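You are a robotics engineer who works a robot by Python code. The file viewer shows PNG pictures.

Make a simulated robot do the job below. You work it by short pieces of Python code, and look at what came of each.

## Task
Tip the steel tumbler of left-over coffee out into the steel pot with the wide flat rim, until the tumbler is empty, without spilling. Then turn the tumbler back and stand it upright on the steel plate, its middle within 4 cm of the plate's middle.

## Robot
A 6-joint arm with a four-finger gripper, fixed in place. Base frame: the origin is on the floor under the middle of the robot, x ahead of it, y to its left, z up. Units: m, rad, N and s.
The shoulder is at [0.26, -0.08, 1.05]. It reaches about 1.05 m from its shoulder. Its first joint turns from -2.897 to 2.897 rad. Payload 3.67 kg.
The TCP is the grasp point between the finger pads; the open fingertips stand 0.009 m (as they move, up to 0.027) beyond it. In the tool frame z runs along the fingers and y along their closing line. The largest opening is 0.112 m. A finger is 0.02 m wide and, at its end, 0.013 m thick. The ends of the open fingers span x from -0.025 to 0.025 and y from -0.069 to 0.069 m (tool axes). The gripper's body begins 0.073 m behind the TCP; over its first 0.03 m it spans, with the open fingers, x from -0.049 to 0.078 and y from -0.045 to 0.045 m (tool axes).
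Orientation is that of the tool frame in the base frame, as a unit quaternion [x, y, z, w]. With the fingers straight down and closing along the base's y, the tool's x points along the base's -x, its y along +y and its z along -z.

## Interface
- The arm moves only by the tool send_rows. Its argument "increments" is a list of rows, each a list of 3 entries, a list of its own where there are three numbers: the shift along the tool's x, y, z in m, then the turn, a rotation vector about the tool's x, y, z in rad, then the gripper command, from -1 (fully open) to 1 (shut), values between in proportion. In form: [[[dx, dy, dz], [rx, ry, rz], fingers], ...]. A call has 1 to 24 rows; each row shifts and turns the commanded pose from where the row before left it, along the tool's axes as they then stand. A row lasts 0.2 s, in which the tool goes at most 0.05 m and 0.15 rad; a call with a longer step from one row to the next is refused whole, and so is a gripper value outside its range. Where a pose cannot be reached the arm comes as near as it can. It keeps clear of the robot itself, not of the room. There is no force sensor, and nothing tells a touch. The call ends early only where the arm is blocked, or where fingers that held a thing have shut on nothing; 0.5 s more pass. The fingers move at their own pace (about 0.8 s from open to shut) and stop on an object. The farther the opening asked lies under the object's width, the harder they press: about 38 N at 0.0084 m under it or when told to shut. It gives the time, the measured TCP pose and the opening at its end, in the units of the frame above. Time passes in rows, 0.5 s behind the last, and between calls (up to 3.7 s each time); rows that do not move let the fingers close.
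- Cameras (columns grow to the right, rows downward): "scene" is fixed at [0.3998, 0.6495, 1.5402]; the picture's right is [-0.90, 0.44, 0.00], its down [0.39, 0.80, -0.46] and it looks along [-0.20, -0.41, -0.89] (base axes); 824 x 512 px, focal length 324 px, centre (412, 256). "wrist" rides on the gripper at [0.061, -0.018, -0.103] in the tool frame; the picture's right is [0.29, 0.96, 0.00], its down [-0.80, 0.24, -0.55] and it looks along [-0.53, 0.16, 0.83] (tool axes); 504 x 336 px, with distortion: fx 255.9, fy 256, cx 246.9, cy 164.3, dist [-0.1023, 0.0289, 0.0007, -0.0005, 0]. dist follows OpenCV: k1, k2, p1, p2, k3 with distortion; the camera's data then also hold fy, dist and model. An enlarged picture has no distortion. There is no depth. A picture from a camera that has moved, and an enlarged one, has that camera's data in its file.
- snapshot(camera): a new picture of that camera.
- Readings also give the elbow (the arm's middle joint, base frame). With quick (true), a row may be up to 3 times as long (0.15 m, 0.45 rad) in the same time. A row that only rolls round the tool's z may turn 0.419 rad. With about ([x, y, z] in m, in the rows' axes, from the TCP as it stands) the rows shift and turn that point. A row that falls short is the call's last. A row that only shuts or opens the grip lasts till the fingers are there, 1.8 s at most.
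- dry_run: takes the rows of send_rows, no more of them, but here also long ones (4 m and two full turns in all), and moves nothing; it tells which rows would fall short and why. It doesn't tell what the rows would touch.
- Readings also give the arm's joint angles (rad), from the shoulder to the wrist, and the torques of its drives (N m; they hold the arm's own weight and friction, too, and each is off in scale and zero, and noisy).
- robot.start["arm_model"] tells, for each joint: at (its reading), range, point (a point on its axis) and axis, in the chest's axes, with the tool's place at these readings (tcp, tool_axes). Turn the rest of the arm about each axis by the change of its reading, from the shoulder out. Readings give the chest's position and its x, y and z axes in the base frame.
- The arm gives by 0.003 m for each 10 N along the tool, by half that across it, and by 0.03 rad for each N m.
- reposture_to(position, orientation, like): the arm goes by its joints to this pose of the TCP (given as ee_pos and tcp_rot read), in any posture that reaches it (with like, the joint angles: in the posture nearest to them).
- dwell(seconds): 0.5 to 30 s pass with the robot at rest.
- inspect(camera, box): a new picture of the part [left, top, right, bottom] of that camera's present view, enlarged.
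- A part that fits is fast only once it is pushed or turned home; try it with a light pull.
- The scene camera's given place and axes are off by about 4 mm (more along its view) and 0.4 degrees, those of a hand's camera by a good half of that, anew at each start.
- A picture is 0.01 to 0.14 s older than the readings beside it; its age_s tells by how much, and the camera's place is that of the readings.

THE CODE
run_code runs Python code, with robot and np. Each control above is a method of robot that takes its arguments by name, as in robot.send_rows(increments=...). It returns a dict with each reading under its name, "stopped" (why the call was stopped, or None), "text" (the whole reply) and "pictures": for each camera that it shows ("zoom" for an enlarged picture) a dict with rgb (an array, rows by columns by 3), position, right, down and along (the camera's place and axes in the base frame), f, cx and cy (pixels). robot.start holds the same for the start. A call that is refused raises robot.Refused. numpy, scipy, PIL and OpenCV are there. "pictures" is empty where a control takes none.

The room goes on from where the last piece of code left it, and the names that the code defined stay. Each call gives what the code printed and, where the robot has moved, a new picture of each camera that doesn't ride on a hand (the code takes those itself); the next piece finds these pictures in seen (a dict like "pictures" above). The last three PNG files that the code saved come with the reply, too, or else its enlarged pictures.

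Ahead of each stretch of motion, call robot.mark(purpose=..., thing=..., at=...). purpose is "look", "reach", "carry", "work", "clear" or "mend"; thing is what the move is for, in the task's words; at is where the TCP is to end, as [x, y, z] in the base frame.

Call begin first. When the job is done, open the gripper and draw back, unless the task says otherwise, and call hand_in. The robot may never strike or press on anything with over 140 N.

Request:
begin()

```text
The code runs in /workdir/runs/start0.
clock: 0.0
ee_pos: [0.1644, 0.4319, 1.2433]
tcp_rot: [0.0, 1.0, 0.0, -0.001]
width: 0.112
joint angles: [-1.89, 0.236, 0.0, 1.367, 0.0, 1.538, 1.89]
joint torques: [1.7, -24.7, 2.16, -11.29, -1.09, 0.06, -0.22]
elbow: [0.2166, 0.0489, 1.4528]
chest position: [0.2613, 0.0004, 1.0494]
chest axes: [[1.0, -0.0002, -0.0009], [0.0002, 1.0, -0.0008], [0.0009, 0.0008, 1.0]]
at 0 s; pictures: scene
```

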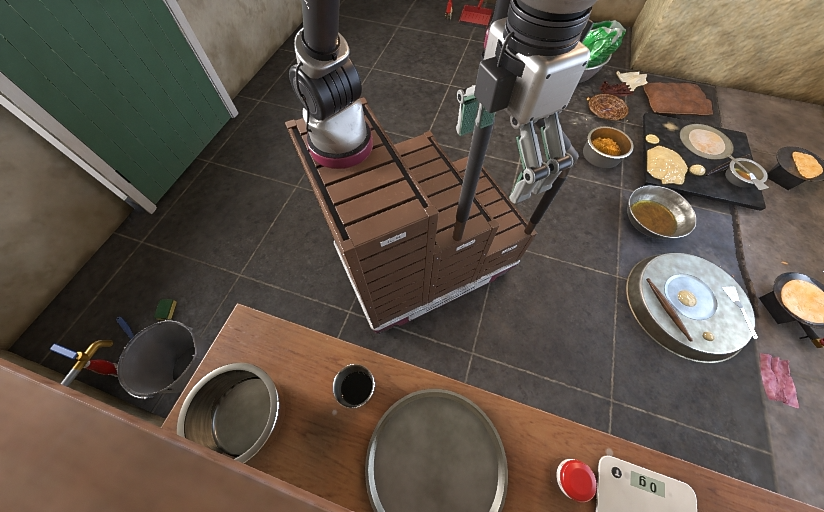

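```python
import json
s=robot.start
for k,v in s.items():
    if k!='pictures': print(k,v)
from PIL import Image
p=s['pictures']['scene']
print({k:v for k,v in p.items() if k!='rgb'})
r=robot.inspect(camera='scene',box=[150,290,530,512])
Image.fromarray(r['pictures']['zoom']['rgb']).save('z1.png')
print({k:v for k,v in r['pictures']['zoom'].items() if k!='rgb'},r['pictures']['zoom']['rgb'].shape)
w=robot.snapshot(camera='wrist')
print({k:v for k,v in w['pictures']['wrist'].items() if k!='rgb'})
Image.fromarray(w['pictures']['wrist']['rgb']).save('w0.png')
r2=robot.inspect(camera='scene',box=[314,350,394,420])
Image.fromarray(r2['pictures']['zoom']['rgb']).save('z2.png')
```

```text
stopped None
text clock: 0.0
ee_pos: [0.1644, 0.4319, 1.2433]
tcp_rot: [0.0, 1.0, 0.0, -0.001]
width: 0.112
joint angles: [-1.89, 0.236, 0.0, 1.367, 0.0, 1.538, 1.89]
joint torques: [1.7, -24.7, 2.16, -11.29, -1.09, 0.06, -0.22]
elbow: [0.2166, 0.0489, 1.4528]
chest position: [0.2613, 0.0004, 1.0494]
chest axes: [[1.0, -0.0002, -0.0009], [0.0002, 1.0, -0.0008], [0.0009, 0.0008, 1.0]]
clock 0.0
ee_pos [0.1644, 0.4319, 1.2433]
tcp_rot [0.0, 1.0, 0.0, -0.001]
width 0.112
joint angles [-1.89, 0.236, 0.0, 1.367, 0.0, 1.538, 1.89]
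joint torques [1.7, -24.7, 2.16, -11.29, -1.09, 0.06, -0.22]
elbow [0.2166, 0.0489, 1.4528]
chest position [0.2613, 0.0004, 1.0494]
chest axes [[1.0, -0.0002, -0.0009], [0.0002, 1.0, -0.0008], [0.0009, 0.0008, 1.0]]
arm_model {'at': [-1.89089, 0.23649, 0.0, 1.36729, 0.00017, 1.53694, 1.89072], 'range': [[-2.86234, 2.86234], [-1.46608, 2.05949], [0.0, 0.0], [0.03491, 2.56563], [-2.86234, 2.86234], [-2.00713, 2.00713], [-3.00197, 3.00197]], 'point': [[-0.0008, -0.0807, -0.1491], [-0.0009, -0.0809, 0.0009], [-0.0104, -0.0527, 0.1246], [-0.0448, 0.05, 0.4038], [-0.0831, 0.1654, 0.4399], [-0.098, 0.4297, 0.4317], [-0.098, 0.4298, 0.3617]], 'axis': [[0.0009, 0.0008, -1.0], [-0.9492, -0.3147, -0.0011], [0.0, 0.0, 0.0], [-0.9492, -0.3147, -0.0011], [-0.3145, 0.9487, -0.0325], [-0.9492, -0.3147, -0.0009], [0.0004, 0.0016, -1.0]], 'slides': [False, False, False, False, False, False, False], 'tcp': [-0.0979, 0.4301, 0.1952], 'tool_axes': [[-1.0, -0.0002, -0.0004], [-0.0002, 1.0, 0.0016], [0.0004, 0.0016, -1.0]]}
{'position': array([0.3998, 0.6495, 1.5402]), 'right': array([-0.8977,  0.4405,  0.    ]), 'down': array([ 0.391 ,  0.7969, -0.4606]), 'along': array([-0.2029, -0.4135, -0.8876]), 'f': 324.5, 'cx': 412.0, 'cy': 256.0, 'age_s': 0.033}
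{'position': array([0.3998, 0.6495, 1.5402]), 'right': array([-0.8977,  0.4405,  0.    ]), 'down': array([ 0.391 ,  0.7969, -0.4606]), 'along': array([-0.2029, -0.4135, -0.8876]), 'f': 703.6, 'cx': 568.1, 'cy': -43.1, 'age_s': 0.033} (512, 824, 3)
{'position': array([0.1028, 0.4135, 1.3468]), 'right': array([-0.2889,  0.9573,  0.0017]), 'down': array([0.7977, 0.2397, 0.5534]), 'along': array([ 0.5294,  0.1613, -0.8329]), 'f': 255.9, 'cx': 246.9, 'cy': 164.3, 'fy': 256.0, 'dist': array([-0.1023,  0.0289,  0.0007, -0.0005,  0.    ]), 'model': 'radial', 'age_s': 0.031}
at 0 s; pictures: z1.png, w0.png, z2.png
```

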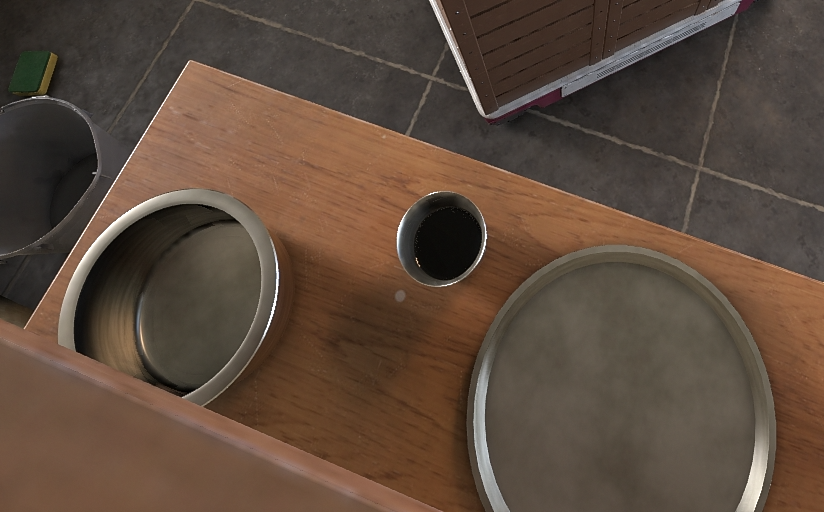

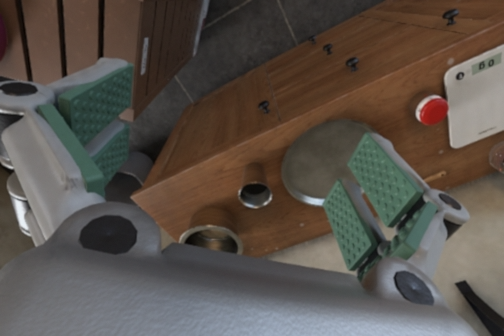

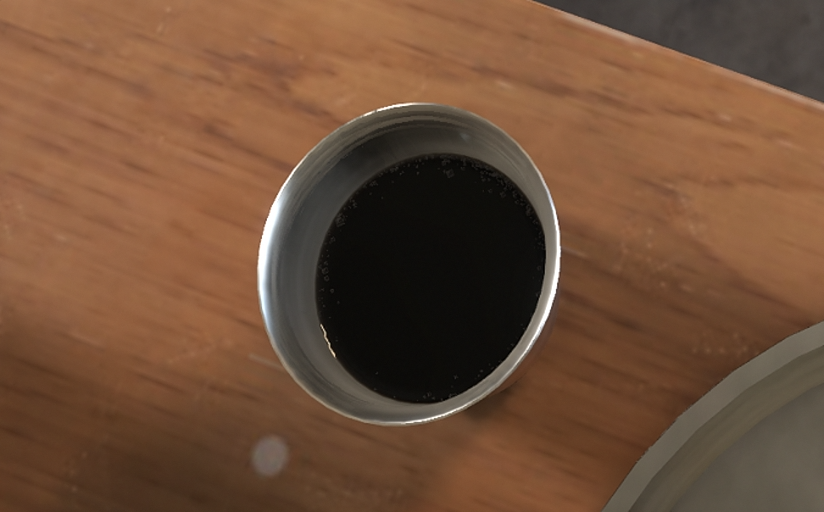

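```python
def cam(p): return {k:v for k,v in p.items() if k!='rgb'}
a=robot.inspect(camera='wrist',box=[215,150,305,220])['pictures']['zoom']; Image.fromarray(a['rgb']).save('z1.png'); print(cam(a),a['rgb'].shape)
b=robot.inspect(camera='wrist',box=[120,130,330,270])['pictures']['zoom']; Image.fromarray(b['rgb']).save('z2.png'); print(cam(b),b['rgb'].shape)
c=robot.inspect(camera='wrist',box=[252,0,504,336])['pictures']['zoom']; Image.fromarray(c['rgb']).save('z3.png'); print(cam(c),c['rgb'].shape)
ZT=r2['pictures']['zoom']; ZS=r['pictures']['zoom']; W0=w['pictures']['wrist']; S0=p
WA,WB,WC=a,b,c
```

```text
{'position': array([0.1028, 0.4135, 1.3468]), 'right': array([-0.2889,  0.9573,  0.0017]), 'down': array([0.7977, 0.2397, 0.5534]), 'along': array([ 0.5294,  0.1613, -0.8329]), 'f': 1203.3, 'cx': 189.3, 'cy': 67.4, 'age_s': 0.031} (332, 504, 3)
{'position': array([0.1028, 0.4135, 1.3468]), 'right': array([-0.2889,  0.9573,  0.0017]), 'down': array([0.7977, 0.2397, 0.5534]), 'along': array([ 0.5294,  0.1613, -0.8329]), 'f': 584.7, 'cx': 305.1, 'cy': 80.5, 'age_s': 0.031} (332, 504, 3)
{'position': array([0.1028, 0.4135, 1.3468]), 'right': array([-0.2889,  0.9573,  0.0017]), 'down': array([0.7977, 0.2397, 0.5534]), 'along': array([ 0.5294,  0.1613, -0.8329]), 'f': 229.6, 'cx': 246.2, 'cy': 162.7, 'age_s': 0.031} (332, 504, 3)
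at 0 s; pictures: z1.png, z2.png, z3.png
```

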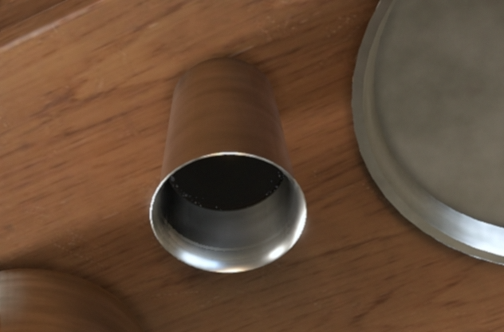

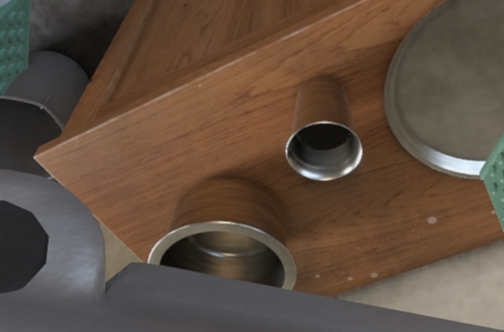

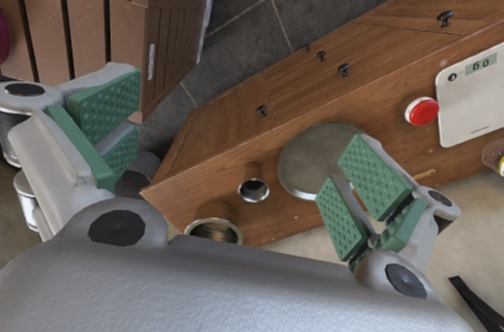

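```python
from scipy.optimize import least_squares
from scipy.spatial.transform import Rotation as Rot
import cv2
def ray(c,u,v):
    if 'dist' in c:
        K=np.array([[c['f'],0,c['cx']],[0,c['fy'],c['cy']],[0,0,1]])
        x,y=cv2.undistortPoints(np.array([[[u,v]]],float),K,np.array(c['dist']))[0,0]
    else: x,y=(u-c['cx'])/c['f'],(v-c['cy'])/c['f']
    d=np.array(c['along'])+x*np.array(c['right'])+y*np.array(c['down'])
    return np.array(c['position']),d/np.linalg.norm(d)
def proj(c,P):
    P=np.atleast_2d(P)-np.array(c['position'])
    z=P@np.array(c['along']); x=P@np.array(c['right'])/z; y=P@np.array(c['down'])/z
    if 'dist' in c:
        k1,k2,p1,p2,k3=c['dist']; r2=x*x+y*y; g=1+k1*r2+k2*r2**2
        x,y=x*g+2*p1*x*y+p2*(r2+2*x*x), y*g+p1*(r2+2*y*y)+2*p2*x*y
    return np.stack([c['cx']+c['f']*x,c['cy']+c.get('fy',c['f'])*y],1)
def tri(*obs):
    A=np.zeros((3,3));b=np.zeros(3);rs=[ray(*o) for o in obs]
    for o,d in rs:
        M=np.eye(3)-np.outer(d,d);A+=M;b+=M@o
    P=np.linalg.solve(A,b)
    return P,[np.linalg.norm(np.cross(P-o,d)) for o,d in rs]
def onz(c,u,v,z):
    o,d=ray(c,u,v); return o+d*(z-o[2])/d[2]
print('corner',tri((ZS,190,61),(WB,35,157)))
print('tumbler rim',tri((ZT,409,264),(WA,228,212)))
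print('red',tri((S0,577,480),(W0,432,110)))
print('scale btn',tri((S0,617,472),(W0,460,75)))
for n,c in (('WA',WA),('WB',WB)):
    Image.fromarray(c['rgb']).resize((1512,996),Image.BICUBIC).save(n+'.png')
ZP=robot.inspect(camera='scene',box=[160,350,310,470])['pictures']['zoom']; Image.fromarray(ZP['rgb']).save('zp.png')
```

```text
corner (array([0.66517151, 0.23070497, 0.7886335 ]), [np.float64(0.00018606438513698887), np.float64(0.00018606438513720335)])
tumbler rim (array([0.46958036, 0.54475872, 0.8907071 ]), [np.float64(0.0002686154790445291), np.float64(0.0002686154790445811)])
red (array([0.172072  , 0.86026049, 0.83749696]), [np.float64(0.0008480561162177116), np.float64(0.000848056116217546)])
scale btn (array([0.08785025, 0.89130892, 0.81187927]), [np.float64(0.001150938139682954), np.float64(0.0011509381396829239)])
at 0 s; pictures: WA.png, WB.png, zp.png
```

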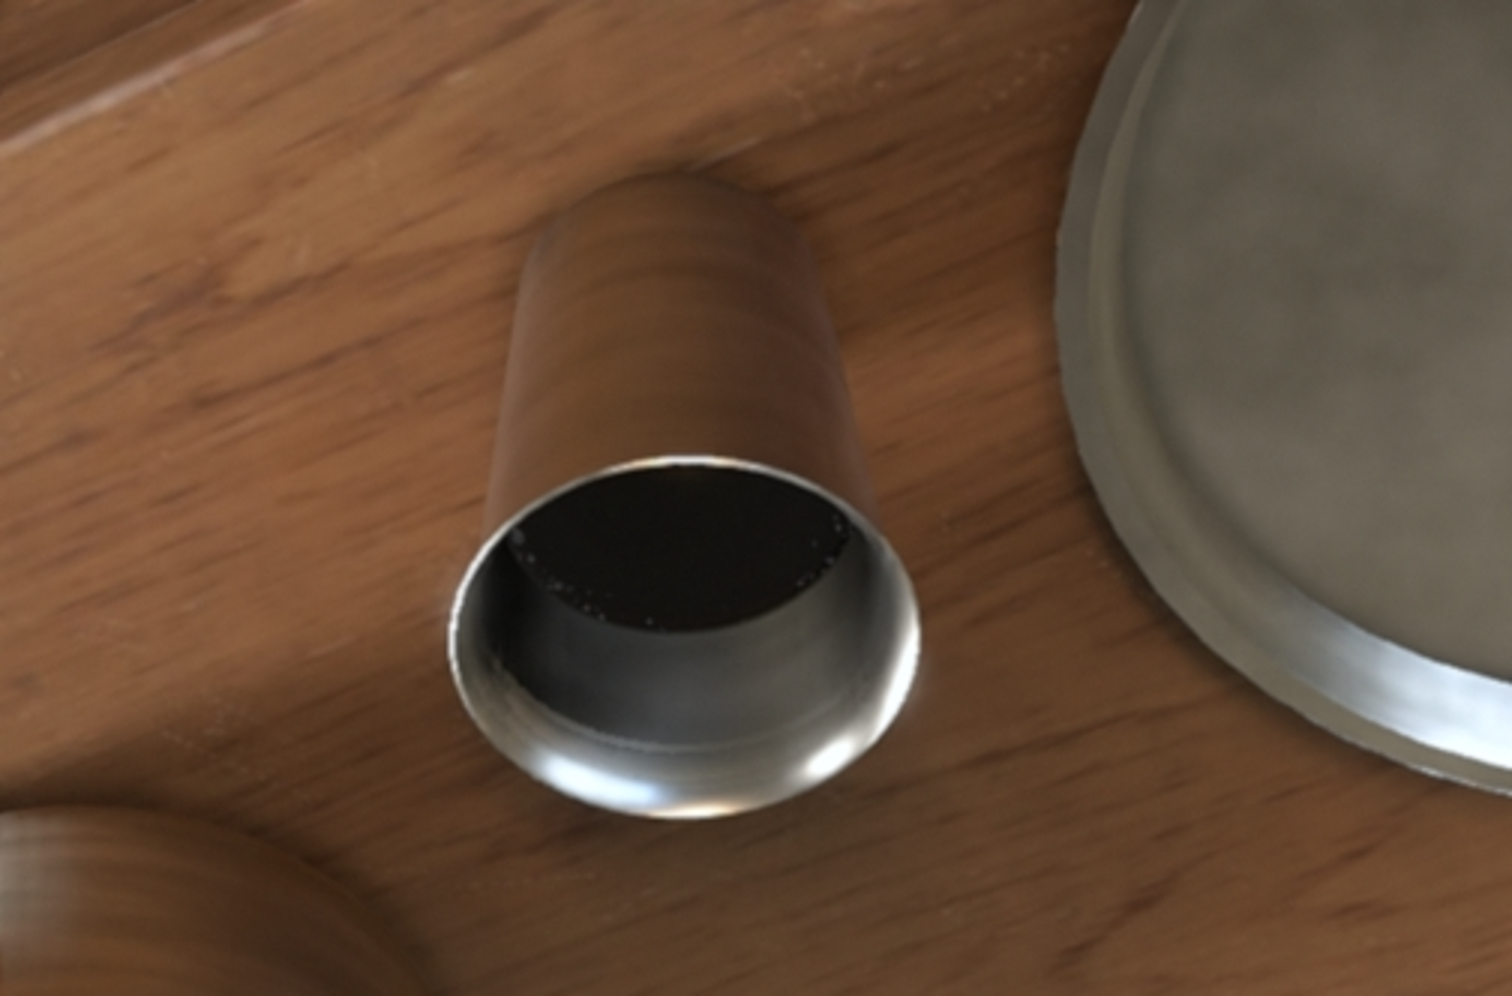

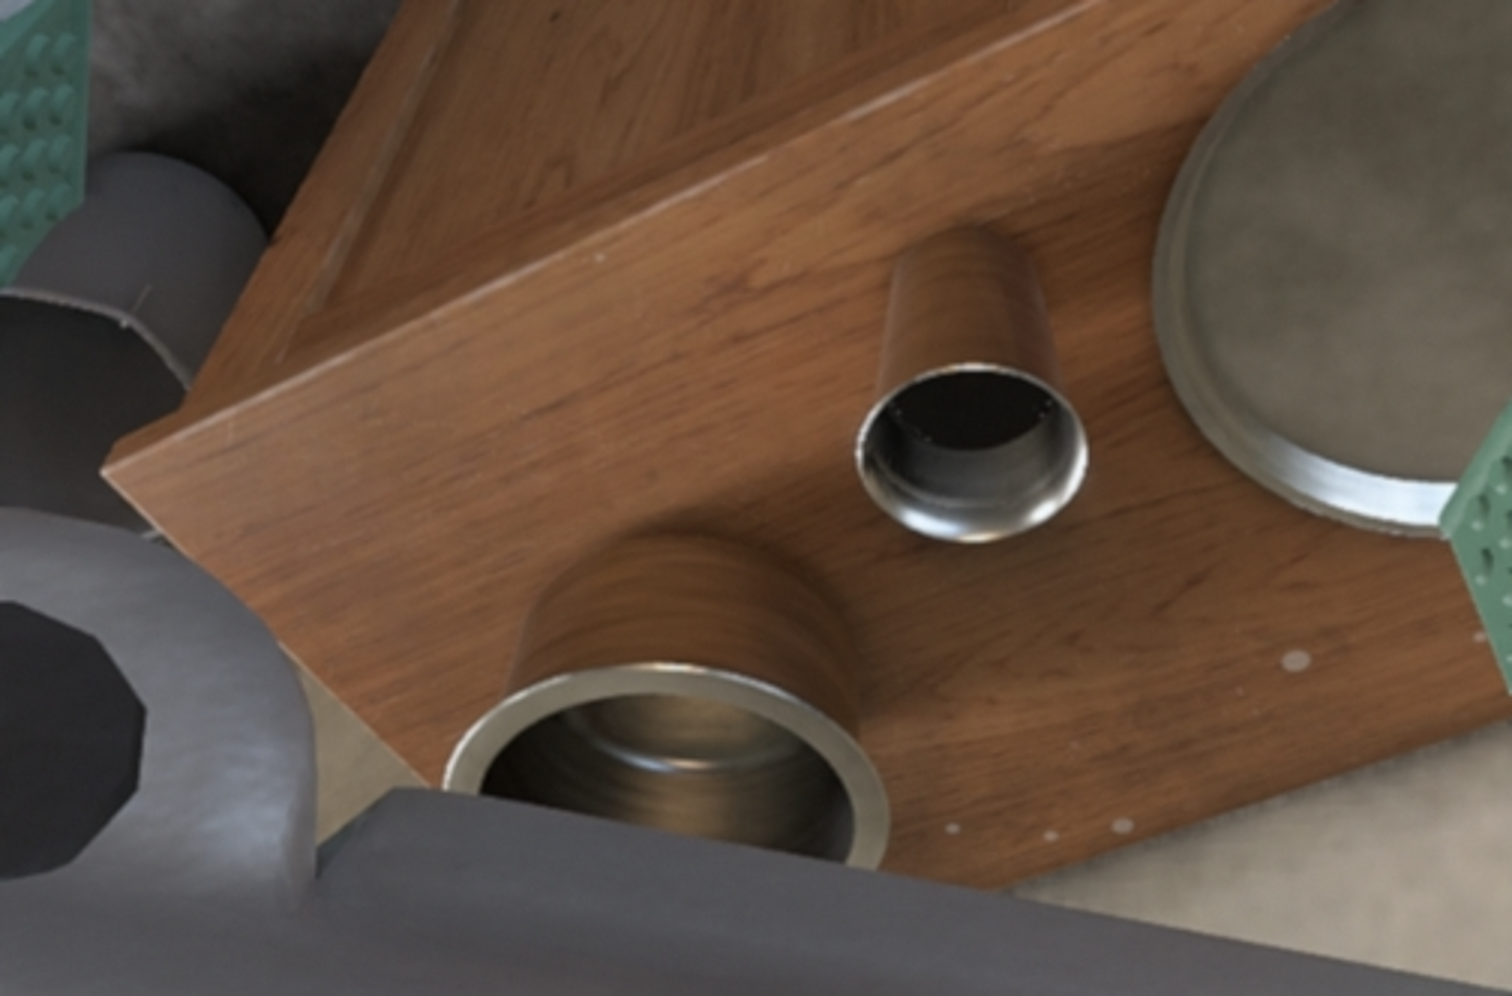

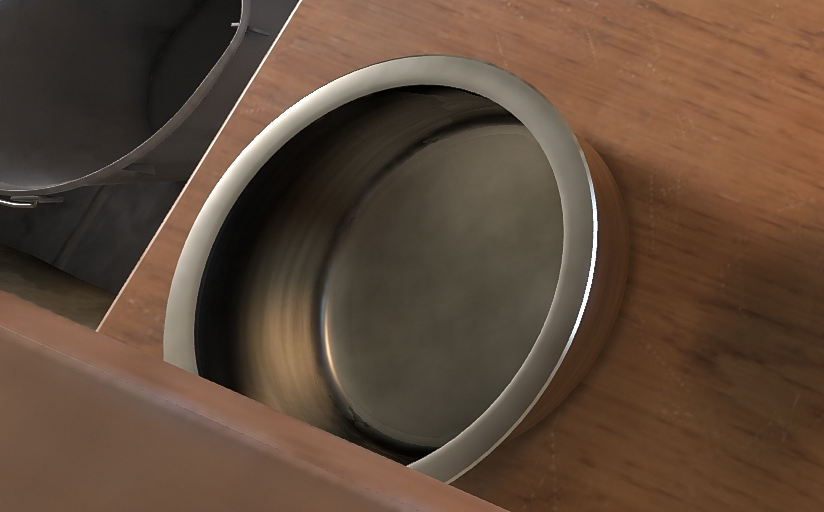

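```python
def fitcircle(obs,x0,fixz=None):
    def res(x):
        z=x[2] if fixz is None else fixz
        out=[]
        for c,pts in obs:
            for u,v in pts:
                P=onz(c,u,v,z); out.append(np.hypot(P[0]-x[0],P[1]-x[1])-x[3])
        return out
    r=least_squares(res,x0); return r.x, np.round(r.fun*1000,1)
d3=lambda L:[((u+.5)/3-.5,(v+.5)/3-.5) for u,v in L]
tumS=[(258,270),(270,215),(300,160),(350,120),(415,102),(480,116),(530,160),(560,245),(550,315),(510,378),(450,414),(390,426),(330,410),(280,358)]
tumW=d3([(448,640),(470,565),(540,497),(685,455),(800,482),(880,540),(921,640),(895,725),(810,795),(690,821),(570,797),(480,725)])
print('tumbler',fitcircle([(ZT,tumS),(WA,tumW)],[.47,.54,.89,.04]))
cofS=[(317,280),(330,225),(370,180),(445,153),(500,172),(535,215),(335,355),(375,392),(420,403)]
cofW=d3([(510,545),(550,595),(610,625),(680,633),(760,618),(820,580),(850,540)])
print('coffee',fitcircle([(ZT,cofS),(WA,cofW)],[.47,.54,.86,.03]))
potS=[(164,345),(175,275),(205,200),(260,135),(340,77),(430,55),(500,70),(560,115),(590,175),(598,240),(582,320),(540,395),(490,452),(452,482)]
potW=d3([(443,785),(470,730),(550,680),(660,661),(760,680),(840,730),(880,785),(889,830),(878,865)])
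print('pot outer',fitcircle([(ZP,potS),(WB,potW)],[.65,.5,.89,.09]))
potSi=[(195,340),(205,265),(240,195),(300,130),(360,98),(430,85),(490,99),(540,145),(563,225),(550,305),(510,380),(460,433),(412,463)]
potWi=d3([(482,790),(510,742),(580,703),(660,693),(750,710),(820,760),(852,820),(846,860)])
print('pot inner',fitcircle([(ZP,potSi),(WB,potWi)],[.65,.5,.89,.07]))
plS=[(468,420),(478,360),(505,305),(555,260),(620,245),(690,268),(740,320),(770,390),(775,450),(763,505),(478,500)]
plW=d3([(1140,2),(1085,140),(1056,290),(1075,440),(1140,590),(1270,705),(1400,768),(1505,795)])
plW2=d3([(1335,5),(1240,85),(1180,180),(1153,290),(1180,410),(1280,500),(1420,537)])
print('plate',fitcircle([(ZS,plS),(WA,plW),(WB,plW2)],[.33,.7,.81,.14]))
zt=0.789
for n,c,u,v in [('edge',S0,238,304),('edge',S0,780,496),('edge',S0,500,396),('side',S0,163,426),('back',WB,335,297),('back',WB,503,240),('back',W0,480,180),('tumb base near',WA,222,57),('pot base near',WB,224,177)]:
    print(n,onz(c,u,v,zt))
for z in (1.2,1.3,1.4,1.45):
    print(z,onz(S0,0,349,z),onz(S0,345,510,z))
```

```text
tumbler (array([0.46869202, 0.54437027, 0.89409518, 0.03854061]), array([-0. , -0.1,  0.4,  0.3,  0.1, -0.3, -0.8, -0.6, -0.1, -0.1, -0.8,
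       -0.3,  0. , -0.3,  0.1,  0.2,  0.4,  1. , -0. , -0.2,  0.4,  0.9,
        1. ,  0.3, -0.5, -0.9]))
coffee (array([0.46891961, 0.54447808, 0.85420265, 0.03125542]), array([-0. ,  0.6,  0. ,  0.4, -0.1, -0.6,  0. , -0. , -0.3, -0.3, -0.1,
       -0.1, -0.4,  0. ,  0.3,  0.6]))
pot outer (array([0.69159467, 0.48729782, 0.88524219, 0.08897559]), array([-0.2, -0.5,  0.7, -0.7,  0.1, -0.1, -0.9, -0.3,  0.1,  0.7,  0.8,
       -0.5, -0.3,  0.1,  1. ,  0.2, -0.6,  1. ,  0.5, -1.4, -1. ,  0.6,
        0.8]))
pot inner (array([0.69081657, 0.48717034, 0.88874773, 0.07508441]), array([ 0.1,  0.3, -0.1,  0.4, -0.4, -0.1,  0.3,  0.4,  0.4,  0.1, -0. ,
        0.5,  0.6, -0.8, -0.5,  0.2,  0.6,  0.6, -2. , -0.7,  0.1]))
plate (array([0.38943802, 0.73120842, 0.8149868 , 0.13351151]), array([-1.4, -1.8, -0.9,  0.6,  0.8,  0.2, -1.1, -0.2,  0.3, -0.4,  1.6,
        0.8, -0.8, -0.5, -0.6,  1.4,  0.6,  0.2, -0.5,  1.2,  0.5, -0.9,
       -0.6,  1.3,  0.6, -0.4]))
edge [0.66412365 0.23149009 0.789     ]
edge [-0.17005899  1.06259524  0.789     ]
edge [0.20779958 0.68391409 0.789     ]
side [0.85945933 0.42722866 0.789     ]
back [0.82236254 0.67912571 0.789     ]
back [0.63428761 0.86433187 0.789     ]
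back [0.31157421 1.19799325 0.789     ]
tumb base near [0.44551937 0.53685734 0.789     ]
pot base near [0.6300134  0.46469265 0.789     ]
1.2 [0.74978082 0.40112748 1.2       ] [0.47843622 0.68202192 1.2       ]
1.3 [0.6469058  0.47413528 1.3       ] [0.45532152 0.67246227 1.3       ]
1.4 [0.54403078 0.54714307 1.4       ] [0.43220681 0.66290263 1.4       ]
1.45 [0.49259327 0.58364697 1.45      ] [0.42064946 0.6581228  1.45      ]
at 0 s; pictures: none, as the robot has not moved
```

```python
nrm=np.array([.7071,.7071,0]);
def onplane(c,u,v,n,d0):
    o,d=ray(c,u,v); return o+d*(d0-o@n)/(d@n)
for uv in [(459,283),(480,330),(503,320)]:
    print(uv,onplane(W0,*uv,nrm,1.065))
g=robot.inspect(camera='scene',box=[420,0,640,230])['pictures']['zoom']; Image.fromarray(g['rgb']).save('z1.png'); G=g; print(cam(g))
b=robot.inspect(camera='wrist',box=[380,200,504,336])['pictures']['zoom']; Image.fromarray(b['rgb']).save('z2.png')
b=robot.inspect(camera='scene',box=[340,370,540,512])['pictures']['zoom']; Image.fromarray(b['rgb']).save('z3.png'); ZPL=b
```

```text
(459, 283) [0.46898489 1.037167   1.04384097]
(480, 330) [0.48367497 1.02247691 1.13940518]
(503, 320) [0.45018027 1.05597161 1.13110476]
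{'position': array([0.3998, 0.6495, 1.5402]), 'right': array([-0.8977,  0.4405,  0.    ]), 'down': array([ 0.391 ,  0.7969, -0.4606]), 'along': array([-0.2029, -0.4135, -0.8876]), 'f': 722.3, 'cx': 149.3, 'cy': 569.9, 'age_s': 0.033}
at 0 s; pictures: z1.png, z2.png, z3.png
```

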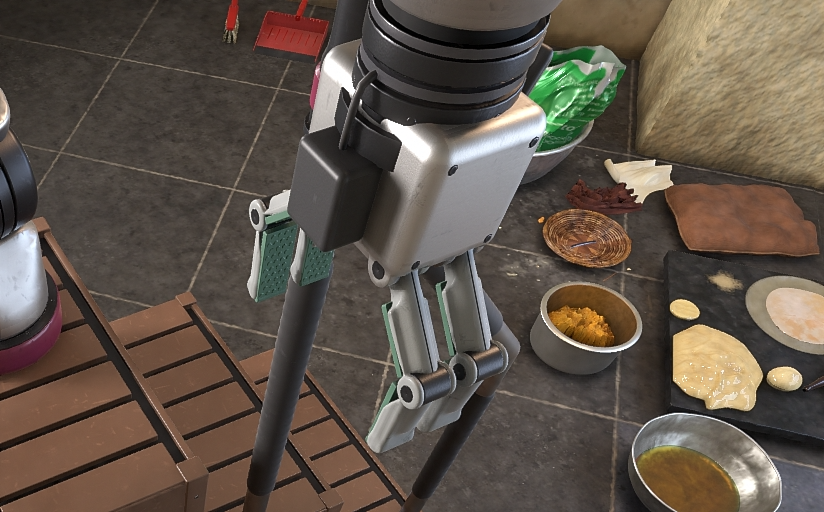

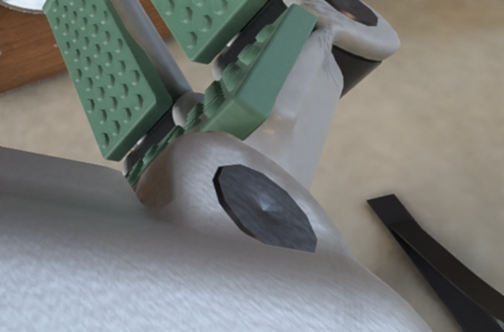

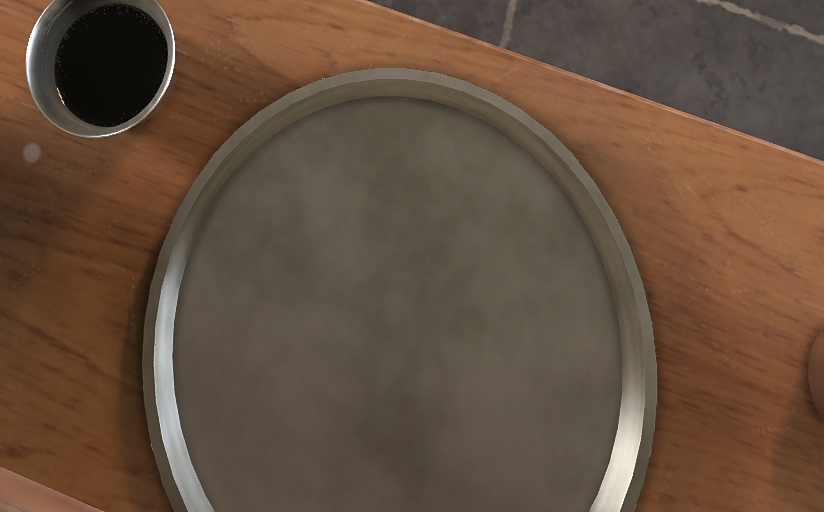

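```python
am=s['arm_model']; AT=np.array(am['at']); PT=np.array(am['point']); AX=np.array(am['axis']); RG=np.array(am['range'])
CP=np.array(s['chest position']); CA=np.array(s['chest axes']).T
def fk(q,full=False):
    R=np.eye(3); t=np.zeros(3); pts=[]
    for i in range(7):
        pts.append(CP+CA@(R@PT[i]+t))
        if i==2: continue
        Ri=Rot.from_rotvec(AX[i]/np.linalg.norm(AX[i])*(q[i]-AT[i])).as_matrix()
        t=t+R@(PT[i]-Ri@PT[i]); R=R@Ri
    P=CP+CA@(R@np.array(am['tcp'])+t); Rt=CA@R@np.array(am['tool_axes']).T
    return (P,Rt,np.array(pts)) if full else (P,Rt)
IDX=[0,1,3,4,5,6]
def ik(P,Rt,q0):
    def mk(x):
        q=np.zeros(7); q[IDX]=x; return q
    def res(x):
        p,R=fk(mk(x)); return np.r_[p-P,0.3*Rot.from_matrix(R@Rt.T).as_rotvec()]
    r=least_squares(res,np.array(q0)[IDX],method='lm'); return mk(r.x),np.linalg.norm(r.fun)
print(fk(s['joint angles']))
def Rgrasp(az,al,up=True):
    az,al=np.radians([az,al]); f=np.array([np.cos(az),np.sin(az),0]); a=np.array([0,0,1.])
    z=np.cos(al)*f-np.sin(al)*a; x=np.cos(al)*a+np.sin(al)*f
    if not up: x=-x
    return np.stack([x,np.cross(z,x),z],1)
TUM=np.array([.4688,.5444,.789]); POT=np.array([.6912,.4872,.887]); PLT=np.array([.3894,.7312,.791])
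def hv(az): return np.array([np.cos(np.radians(az)),np.sin(np.radians(az)),0])
for up,al,azs,q0 in [(True,22,(95,85,112),[-1.1,.6,0,2.,2.5,1,-.5]),(True,22,(95,85,112),[-1.1,.6,0,2.,-2.5,1,.5]),(True,25,(105,95,115),[-1.1,.6,0,2.,-2.5,1,.5]),(False,33,(65,55,70),[-1.3,.6,0,2.,0,-.7,0])]:
    print(up,al,azs)
    q,e=ik(TUM+[0,0,.058],Rgrasp(azs[0],al,up),q0); print(' grasp',q.round(2),round(e,4)); qg=q
    for th in (0,30,50,70,90,105,120):
        Rp=Rot.from_rotvec(hv(azs[1])*np.radians(th)).as_matrix(); d=hv(azs[1]-90)
        lip=POT-0.025*d+[0,0,np.interp(th,[0,50,90,120],[.13,.075,.04,.03])]
        P=lip-Rp@(0.0385*d+[0,0,.047])
        q,e=ik(P,Rp@Rgrasp(azs[1],al,up),q); print('  pour',th,P.round(3),q.round(2),round(e,4))
    for dz in (.06,0):
        q,e=ik(PLT+[0,0,.058+dz],Rgrasp(azs[2],al,up),qg); print(' place',q.round(2),round(e,4))
T0=np.array(s['ee_pos']); R0=Rot.from_quat(s['tcp_rot']).as_matrix()
for n,uv in [('knuckle',(408,391)),('pivot',(378,271)),('tip',(370,445)),('padtop',(385,400)),('knuckle-',(257,214)),('tip-',(255,301))]:
    print(n,(R0.T@(onplane(G,*uv,np.array([1,0,0]),T0[0]+.026)-T0)).round(4))
```

```text
(array([0.16424411, 0.43050367, 1.24471757]), array([[-1.00000048e+00,  1.65603858e-04, -2.49808078e-04],
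       [ 1.64096581e-04,  1.00000145e+00,  5.87788403e-04],
       [ 2.50384784e-04,  5.88007389e-04, -1.00000188e+00]]))
True 22 (95, 85, 112)
 grasp [-0.96  0.87  0.    1.94  2.31  0.94  0.27] 0.0
  pour 0 [0.628 0.493 0.97 ] [-0.73  0.63  0.    1.85  2.02  0.78  0.64] 0.0
  pour 30 [0.61  0.494 0.963] [-0.72  0.69  0.    1.78  1.85  0.94  1.24] 0.0
  pour 50 [0.606 0.495 0.961] [-0.7   0.75  0.    1.73  1.81  1.09  1.57] 0.0
  pour 70 [0.609 0.494 0.965] [-0.67  0.82  0.    1.68  1.82  1.23  1.87] 0.0
  pour 90 [0.619 0.493 0.966] [-0.65  0.89  0.    1.63  1.86  1.37  2.16] 0.0
  pour 105 [0.631 0.492 0.971] [-0.63  0.93  0.    1.61  1.91  1.46  2.38] 0.0
  pour 120 [0.645 0.491 0.974] [-0.62  0.97  0.    1.58  1.98  1.53  2.6 ] 0.0
 place [-1.21  0.97  0.    1.3   1.8   0.7   0.94] 0.0
 place [-1.2   1.07  0.    1.27  1.88  0.73  0.83] 0.0
True 22 (95, 85, 112)
 grasp [-0.96  0.87  0.    1.94 -3.97  0.94  0.27] 0.0
  pour 0 [0.628 0.493 0.97 ] [-0.73  0.63  0.    1.85 -4.26  0.78  0.64] 0.0
  pour 30 [0.61  0.494 0.963] [-0.72  0.69  0.    1.78 -4.43  0.94  1.24] 0.0
  pour 50 [0.606 0.495 0.961] [-0.7   0.75  0.    1.73 -4.47  1.09  1.57] 0.0
  pour 70 [0.609 0.494 0.965] [-0.67  0.82  0.    1.68 -4.47  1.23  1.87] 0.0
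  pour 90 [0.619 0.493 0.966] [-0.65  0.89  0.    1.63 -4.42  1.37  2.16] 0.0
  pour 105 [0.631 0.492 0.971] [-0.63  0.93  0.    1.61 -4.37  1.46  2.38] 0.0
  pour 120 [0.645 0.491 0.974] [-0.62  0.97  0.    1.58 -4.3   1.53  2.6 ] 0.0
 place [-1.21  0.97  0.    1.3  -4.48  0.7   0.94] 0.0
 place [-1.2   1.07  0.    1.27 -4.4   0.73  0.83] 0.0
True 25 (105, 95, 115)
 grasp [-0.95  0.87  0.    1.82 -4.27  0.89  0.45] 0.0
  pour 0 [0.628 0.482 0.97 ] [-0.72  0.64  0.    1.75 -4.57  0.83  0.83] 0.0
  pour 30 [0.61  0.48  0.963] [-0.7   0.72  0.    1.67 -4.71  1.04  1.39] 0.0
  pour 50 [0.606 0.48  0.961] [-0.68  0.79  0.    1.6  -4.73  1.2   1.71] 0.0
  pour 70 [0.609 0.48  0.965] [-0.65  0.86  0.    1.53 -4.7   1.36  2.01] 0.0
  pour 90 [0.619 0.481 0.966] [-0.63  0.95  0.    1.47 -4.63  1.5   2.29] 0.0
  pour 105 [0.631 0.482 0.971] [-0.62  0.99  0.    1.43 -4.56  1.58  2.52] 0.0
  pour 120 [0.645 0.483 0.974] [-0.6   1.04  0.    1.41 -4.47  1.65  2.74] 0.0
 place [-1.22  0.97  0.    1.25 -4.64  0.7   1.08] 0.0
 place [-1.21  1.07  0.    1.22 -4.56  0.71  0.96] 0.0
False 33 (65, 55, 70)
 grasp [-1.44  0.77  0.    2.04  0.4  -0.68 -0.15] 0.0
  pour 0 [0.639 0.524 0.97 ] [-1.15  0.58  0.    1.87  0.5  -0.33 -0.38] 0.0
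  pour 30 [0.624 0.534 0.963] [-1.07  0.61  0.    2.03 -0.33 -0.6   0.78] 0.0
  pour 50 [0.621 0.536 0.961] [-1.    0.67  0.    2.07 -0.54 -0.85  1.18] 0.0
  pour 70 [0.624 0.534 0.965] [-0.94  0.74  0.    2.07 -0.63 -1.11  1.47] 0.0
  pour 90 [0.632 0.528 0.966] [-0.9   0.83  0.    2.05 -0.65 -1.36  1.73] 0.0
  pour 105 [0.642 0.522 0.971] [-0.89  0.89  0.    2.02 -0.62 -1.53  1.93] 0.0
  pour 120 [0.653 0.514 0.974] [-0.89  0.95  0.    1.99 -0.56 -1.68  2.13] 0.0
 place [-1.51  0.87  0.    1.37  1.25 -0.25 -1.09] 0.0
 place [-1.54  0.97  0.    1.38  0.96 -0.32 -0.76] 0.0
knuckle [-0.0259  0.0649 -0.0362]
pivot [-0.0259  0.0228 -0.072 ]
tip [-0.026   0.0574  0.0136]
padtop [-0.026   0.0547 -0.0194]
knuckle- [-0.0259 -0.0753 -0.0356]
tip- [-0.026  -0.0642  0.0156]
at 0 s; pictures: none, as the robot has not moved
```

```python
def prof(c,pts,C):
    for u,v in pts:
        o,d=ray(c,u,v); t=((C[:2]-o[:2])@d[:2])/(d[:2]@d[:2]); P=o+t*d
        print('  z',round(P[2],4),'r',round(np.linalg.norm(P[:2]-C[:2]),4))
prof(WA,d3([(483,530),(497,420),(515,290),(875,520),(850,400),(822,275)]),TUM)
from scipy.spatial.transform import Slerp
CMD=[T0.copy(),R0.copy()]; QN=np.array(s['joint angles'])
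def mkrows(poses,grip,start=None):
    P,R=start or CMD; rows=[]
    for i,(p,r) in enumerate(poses):
        g=grip[i] if hasattr(grip,'__len__') else grip
        rows.append([(R.T@(p-P)).tolist(),Rot.from_matrix(R.T@r).as_rotvec().tolist(),float(g)]); P,R=p,r
    return rows
def check(poses,q=None,every=2):
    q=QN.copy() if q is None else q
    for i,(p,r) in enumerate(poses):
        q2,e=ik(p,r,q); dq=np.abs(q2-q).max(); q=q2
        if i%every==0 or i==len(poses)-1: print(i,p.round(3),q.round(2),'dq',round(dq,2),'e',round(e,4))
    return q
def go(poses,grip):
    global QN,LAST
    rows=mkrows(poses,grip); r=robot.send_rows(increments=rows); LAST=r
    CMD[0],CMD[1]=poses[-1][0].copy(),poses[-1][1].copy(); QN=np.array(r['joint angles'])
    print(r['text']); print('stopped',r['stopped'],'err mm',((np.array(r['ee_pos'])-CMD[0])*1000).round(1),'rot',Rot.from_matrix(Rot.from_quat(r['tcp_rot']).as_matrix()@CMD[1].T).as_rotvec().round(4))
    return r
ss=lambda t:(lambda t:t*t*(3-2*t))(np.clip(t,0,1))
def bez(C,n=400):
    t=np.linspace(0,1,n)[:,None]; C=[np.tile(c,(n,1)) for c in C]
    while len(C)>1: C=[(1-t)*a+t*b for a,b in zip(C[:-1],C[1:])]
    X=C[0]; L=np.r_[0,np.cumsum(np.linalg.norm(np.diff(X,axis=0),axis=1))]
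    return lambda f: np.array([np.interp(f*L[-1],L,X[:,k]) for k in range(3)])
def slerp(Ra,Rb,f): return Ra@Rot.from_rotvec(Rot.from_matrix(Ra.T@Rb).as_rotvec()*f).as_matrix()
AL=20; AZG=105; RGp=Rgrasp(AZG,AL); PG=TUM+[0,0,.052]
PRE=PG-0.095*RGp[:,2]
path=bez([T0,T0+[.15,-.03,-.08],PRE-0.09*RGp[:,2]+[0,0,.04],PRE]); N=21
poses=[(path(ss(i/N)),slerp(R0,RGp,ss(i/(N-1)))) for i in range(1,N+1)]
check(poses); rows=mkrows(poses,-1)
print(max(np.linalg.norm(r[0]) for r in rows),max(np.linalg.norm(r[1]) for r in rows))
print(robot.dry_run(increments=rows)['text'])
```

```text
z 0.865 r 0.0334
  z 0.8336 r 0.0315
  z 0.7929 r 0.0287
  z 0.8666 r 0.0335
  z 0.832 r 0.0315
  z 0.7923 r 0.0289
0 [0.167 0.431 1.242] [-1.88  0.23  0.    1.38  0.01  1.52  1.89] dq 0.02 e 0.0
2 [0.189 0.427 1.229] [-1.82  0.18  0.    1.47  0.05  1.42  1.89] dq 0.06 e 0.0
4 [0.227 0.42  1.204] [-1.71  0.11  0.    1.62  0.14  1.25  1.86] dq 0.09 e 0.0
6 [0.275 0.413 1.167] [-1.55  0.06  0.    1.79  0.29  1.05  1.76] dq 0.1 e 0.0
8 [0.328 0.407 1.121] [-1.36  0.06  0.    1.92  0.56  0.87  1.55] dq 0.15 e 0.0
10 [0.38  0.403 1.068] [-1.14  0.14  0.    2.01  0.93  0.78  1.2 ] dq 0.2 e 0.0
12 [0.428 0.405 1.013] [-0.94  0.3   0.    2.06  1.32  0.82  0.83] dq 0.18 e 0.0
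14 [0.466 0.413 0.959] [-0.81  0.49  0.    2.08  1.61  0.91  0.56] dq 0.13 e 0.0
16 [0.488 0.429 0.913] [-0.76  0.66  0.    2.06  1.8   1.01  0.41] dq 0.09 e 0.0
18 [0.493 0.449 0.883] [-0.77  0.77  0.    2.02  1.92  1.07  0.34] dq 0.05 e 0.0
20 [0.492 0.458 0.873] [-0.78  0.8   0.    2.01  1.95  1.07  0.33] dq 0.01 e 0.0
0.037419318555383226 0.1289849041245345
every row is in reach
at 0 s; pictures: scene
```

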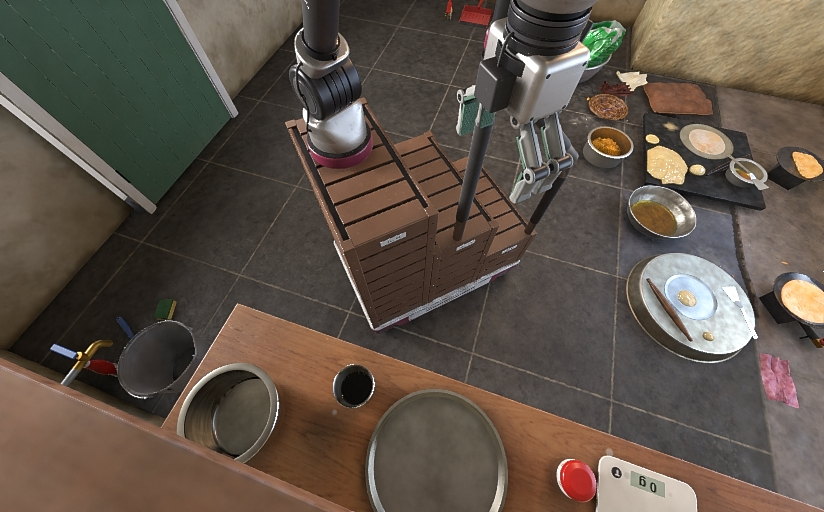

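```python
robot.mark(purpose='reach',thing='steel tumbler',at=PG.tolist())
r=go(poses,-1)
W1=robot.snapshot(camera='wrist')['pictures']['wrist']
def circ(C,rad,n=72,R=np.eye(3)):
    t=np.linspace(0,2*np.pi,n,endpoint=False); return np.array(C)+rad*(np.stack([np.cos(t),np.sin(t),0*t],1)@R.T)
def overlay(c,sets,name,k=3):
    im=cv2.resize(np.ascontiguousarray(c['rgb']),None,fx=k,fy=k,interpolation=cv2.INTER_CUBIC)
    for P in sets:
        P=np.atleast_2d(P); P=P[(P-c['position'])@c['along']>0.01]
        if len(P)==0: continue
        for u,v in proj(c,P):
            if abs(u)<5000 and abs(v)<5000: cv2.circle(im,(int((u+.5)*k),int((v+.5)*k)),2,(0,255,255),-1)
    Image.fromarray(im).save(name)
overlay(W1,[circ(TUM+[0,0,.105],.0385),circ(TUM,.028),circ([PLT[0],PLT[1],.815],.1335)],'w1.png')
```

```text
clock: 5.2
ee_pos: [0.491, 0.457, 0.8734]
tcp_rot: [0.5, 0.65, 0.349, -0.454]
width: 0.112
joint angles: [-0.784, 0.791, 0.0, 2.014, 1.957, 1.068, 0.33]
joint torques: [1.85, -32.11, 2.19, -5.73, 0.62, 1.38, -0.25]
elbow: [0.4929, 0.1537, 1.3209]
joints allow a turn about the tool's z of: [2.618, -3.316]
chest position: [0.2621, 0.0011, 1.0483]
chest axes: [[1.0, 0.0, -0.0014], [0.0, 1.0, -0.0008], [0.0014, 0.0008, 1.0]]
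stopped None err mm [-0.9 -1.2 -0.1] rot [-0.0026 -0.0004 -0.0022]
at 5 s; pictures: scene, w1.png
```

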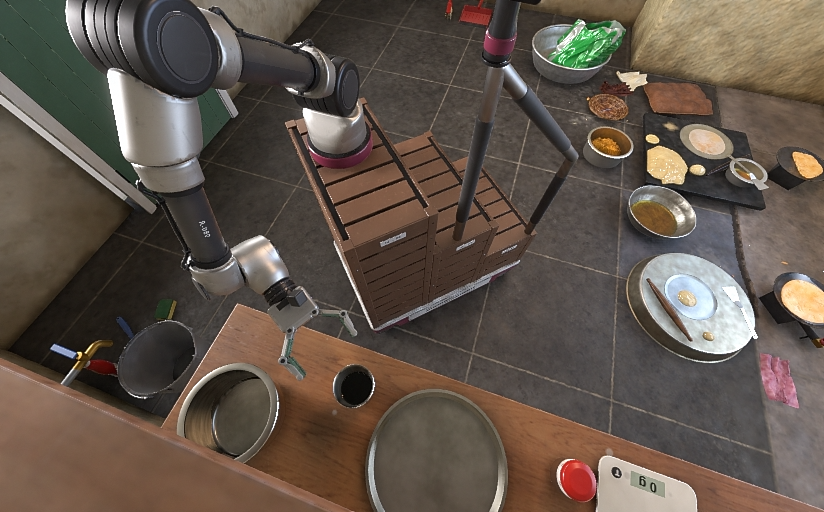

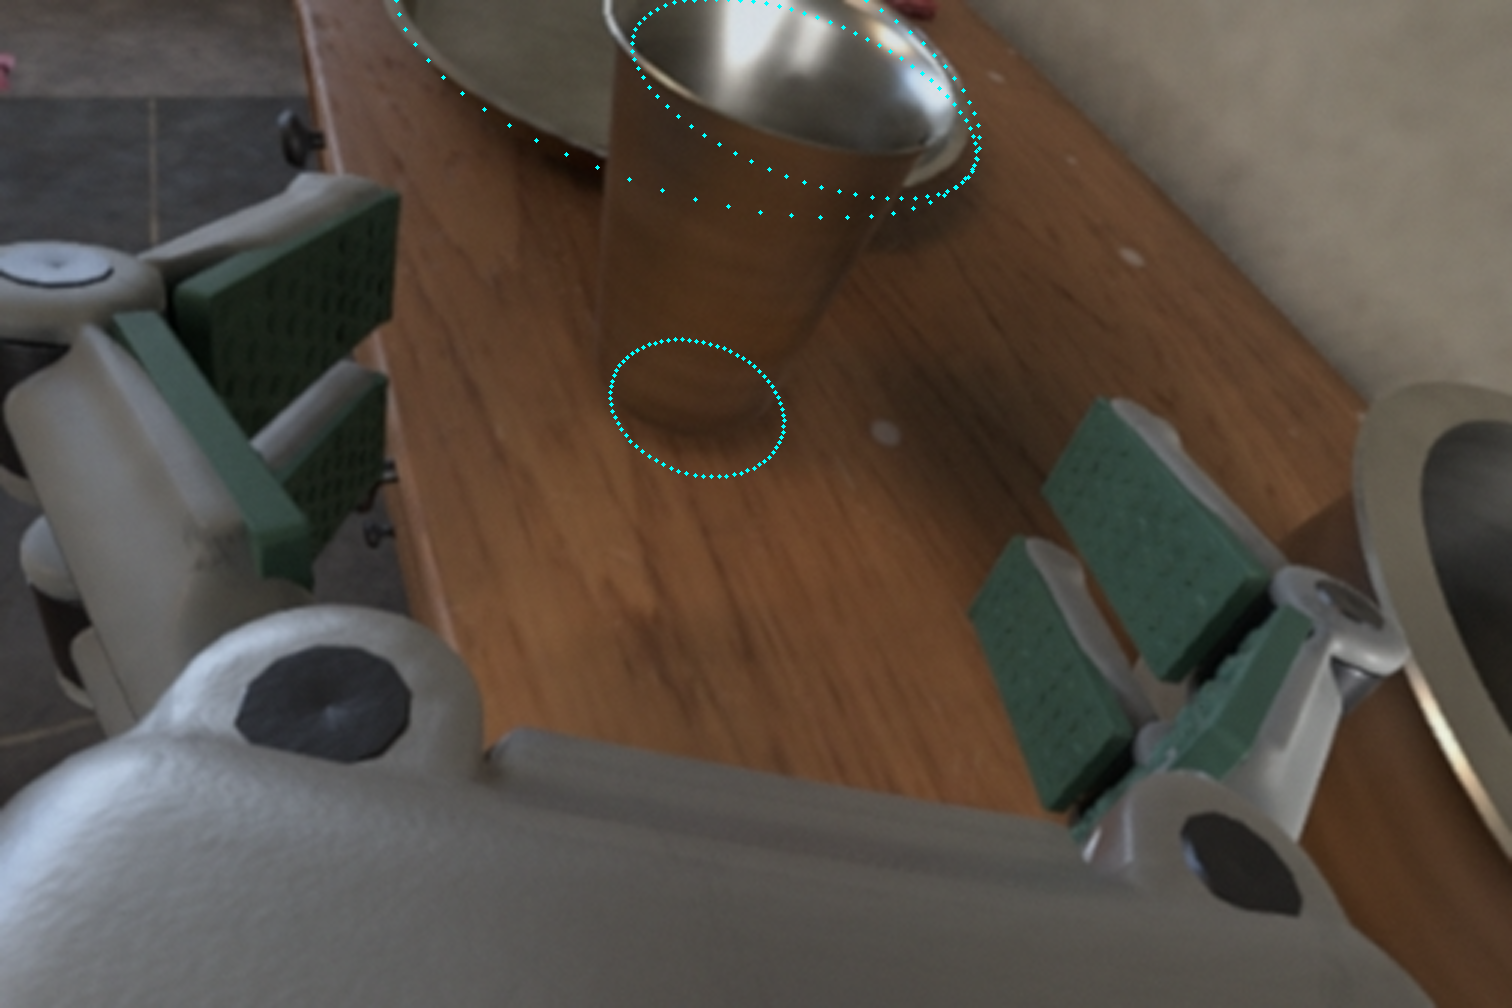

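```python
def zoom(camn,box,name=None,k=1):
    c=robot.inspect(camera=camn,box=box)['pictures']['zoom']
    if name: Image.fromarray(c['rgb']).resize((c['rgb'].shape[1]*k,c['rgb'].shape[0]*k),Image.BICUBIC).save(name)
    return c
T1=np.array(LAST['ee_pos']); R1=Rot.from_quat(LAST['tcp_rot']).as_matrix()
W1a=zoom('wrist',[120,0,360,160],'z1.png',3)
W1b=zoom('wrist',[264,50,504,290],'z2.png',3)
G1=zoom('scene',[230,280,400,420],'z3.png',2)
print(cam(W1))
```

```text
{'position': array([0.4931, 0.3796, 0.9663]), 'right': array([0.9   , 0.3419, 0.2703]), 'down': array([ 0.4358, -0.7072, -0.5567]), 'along': array([ 0.0008,  0.6189, -0.7856]), 'f': 255.9, 'cx': 246.9, 'cy': 164.3, 'fy': 256.0, 'dist': array([-0.1023,  0.0289,  0.0007, -0.0005,  0.    ]), 'model': 'radial', 'age_s': 0.036}
at 5 s; pictures: z1.png, z2.png, z3.png
```

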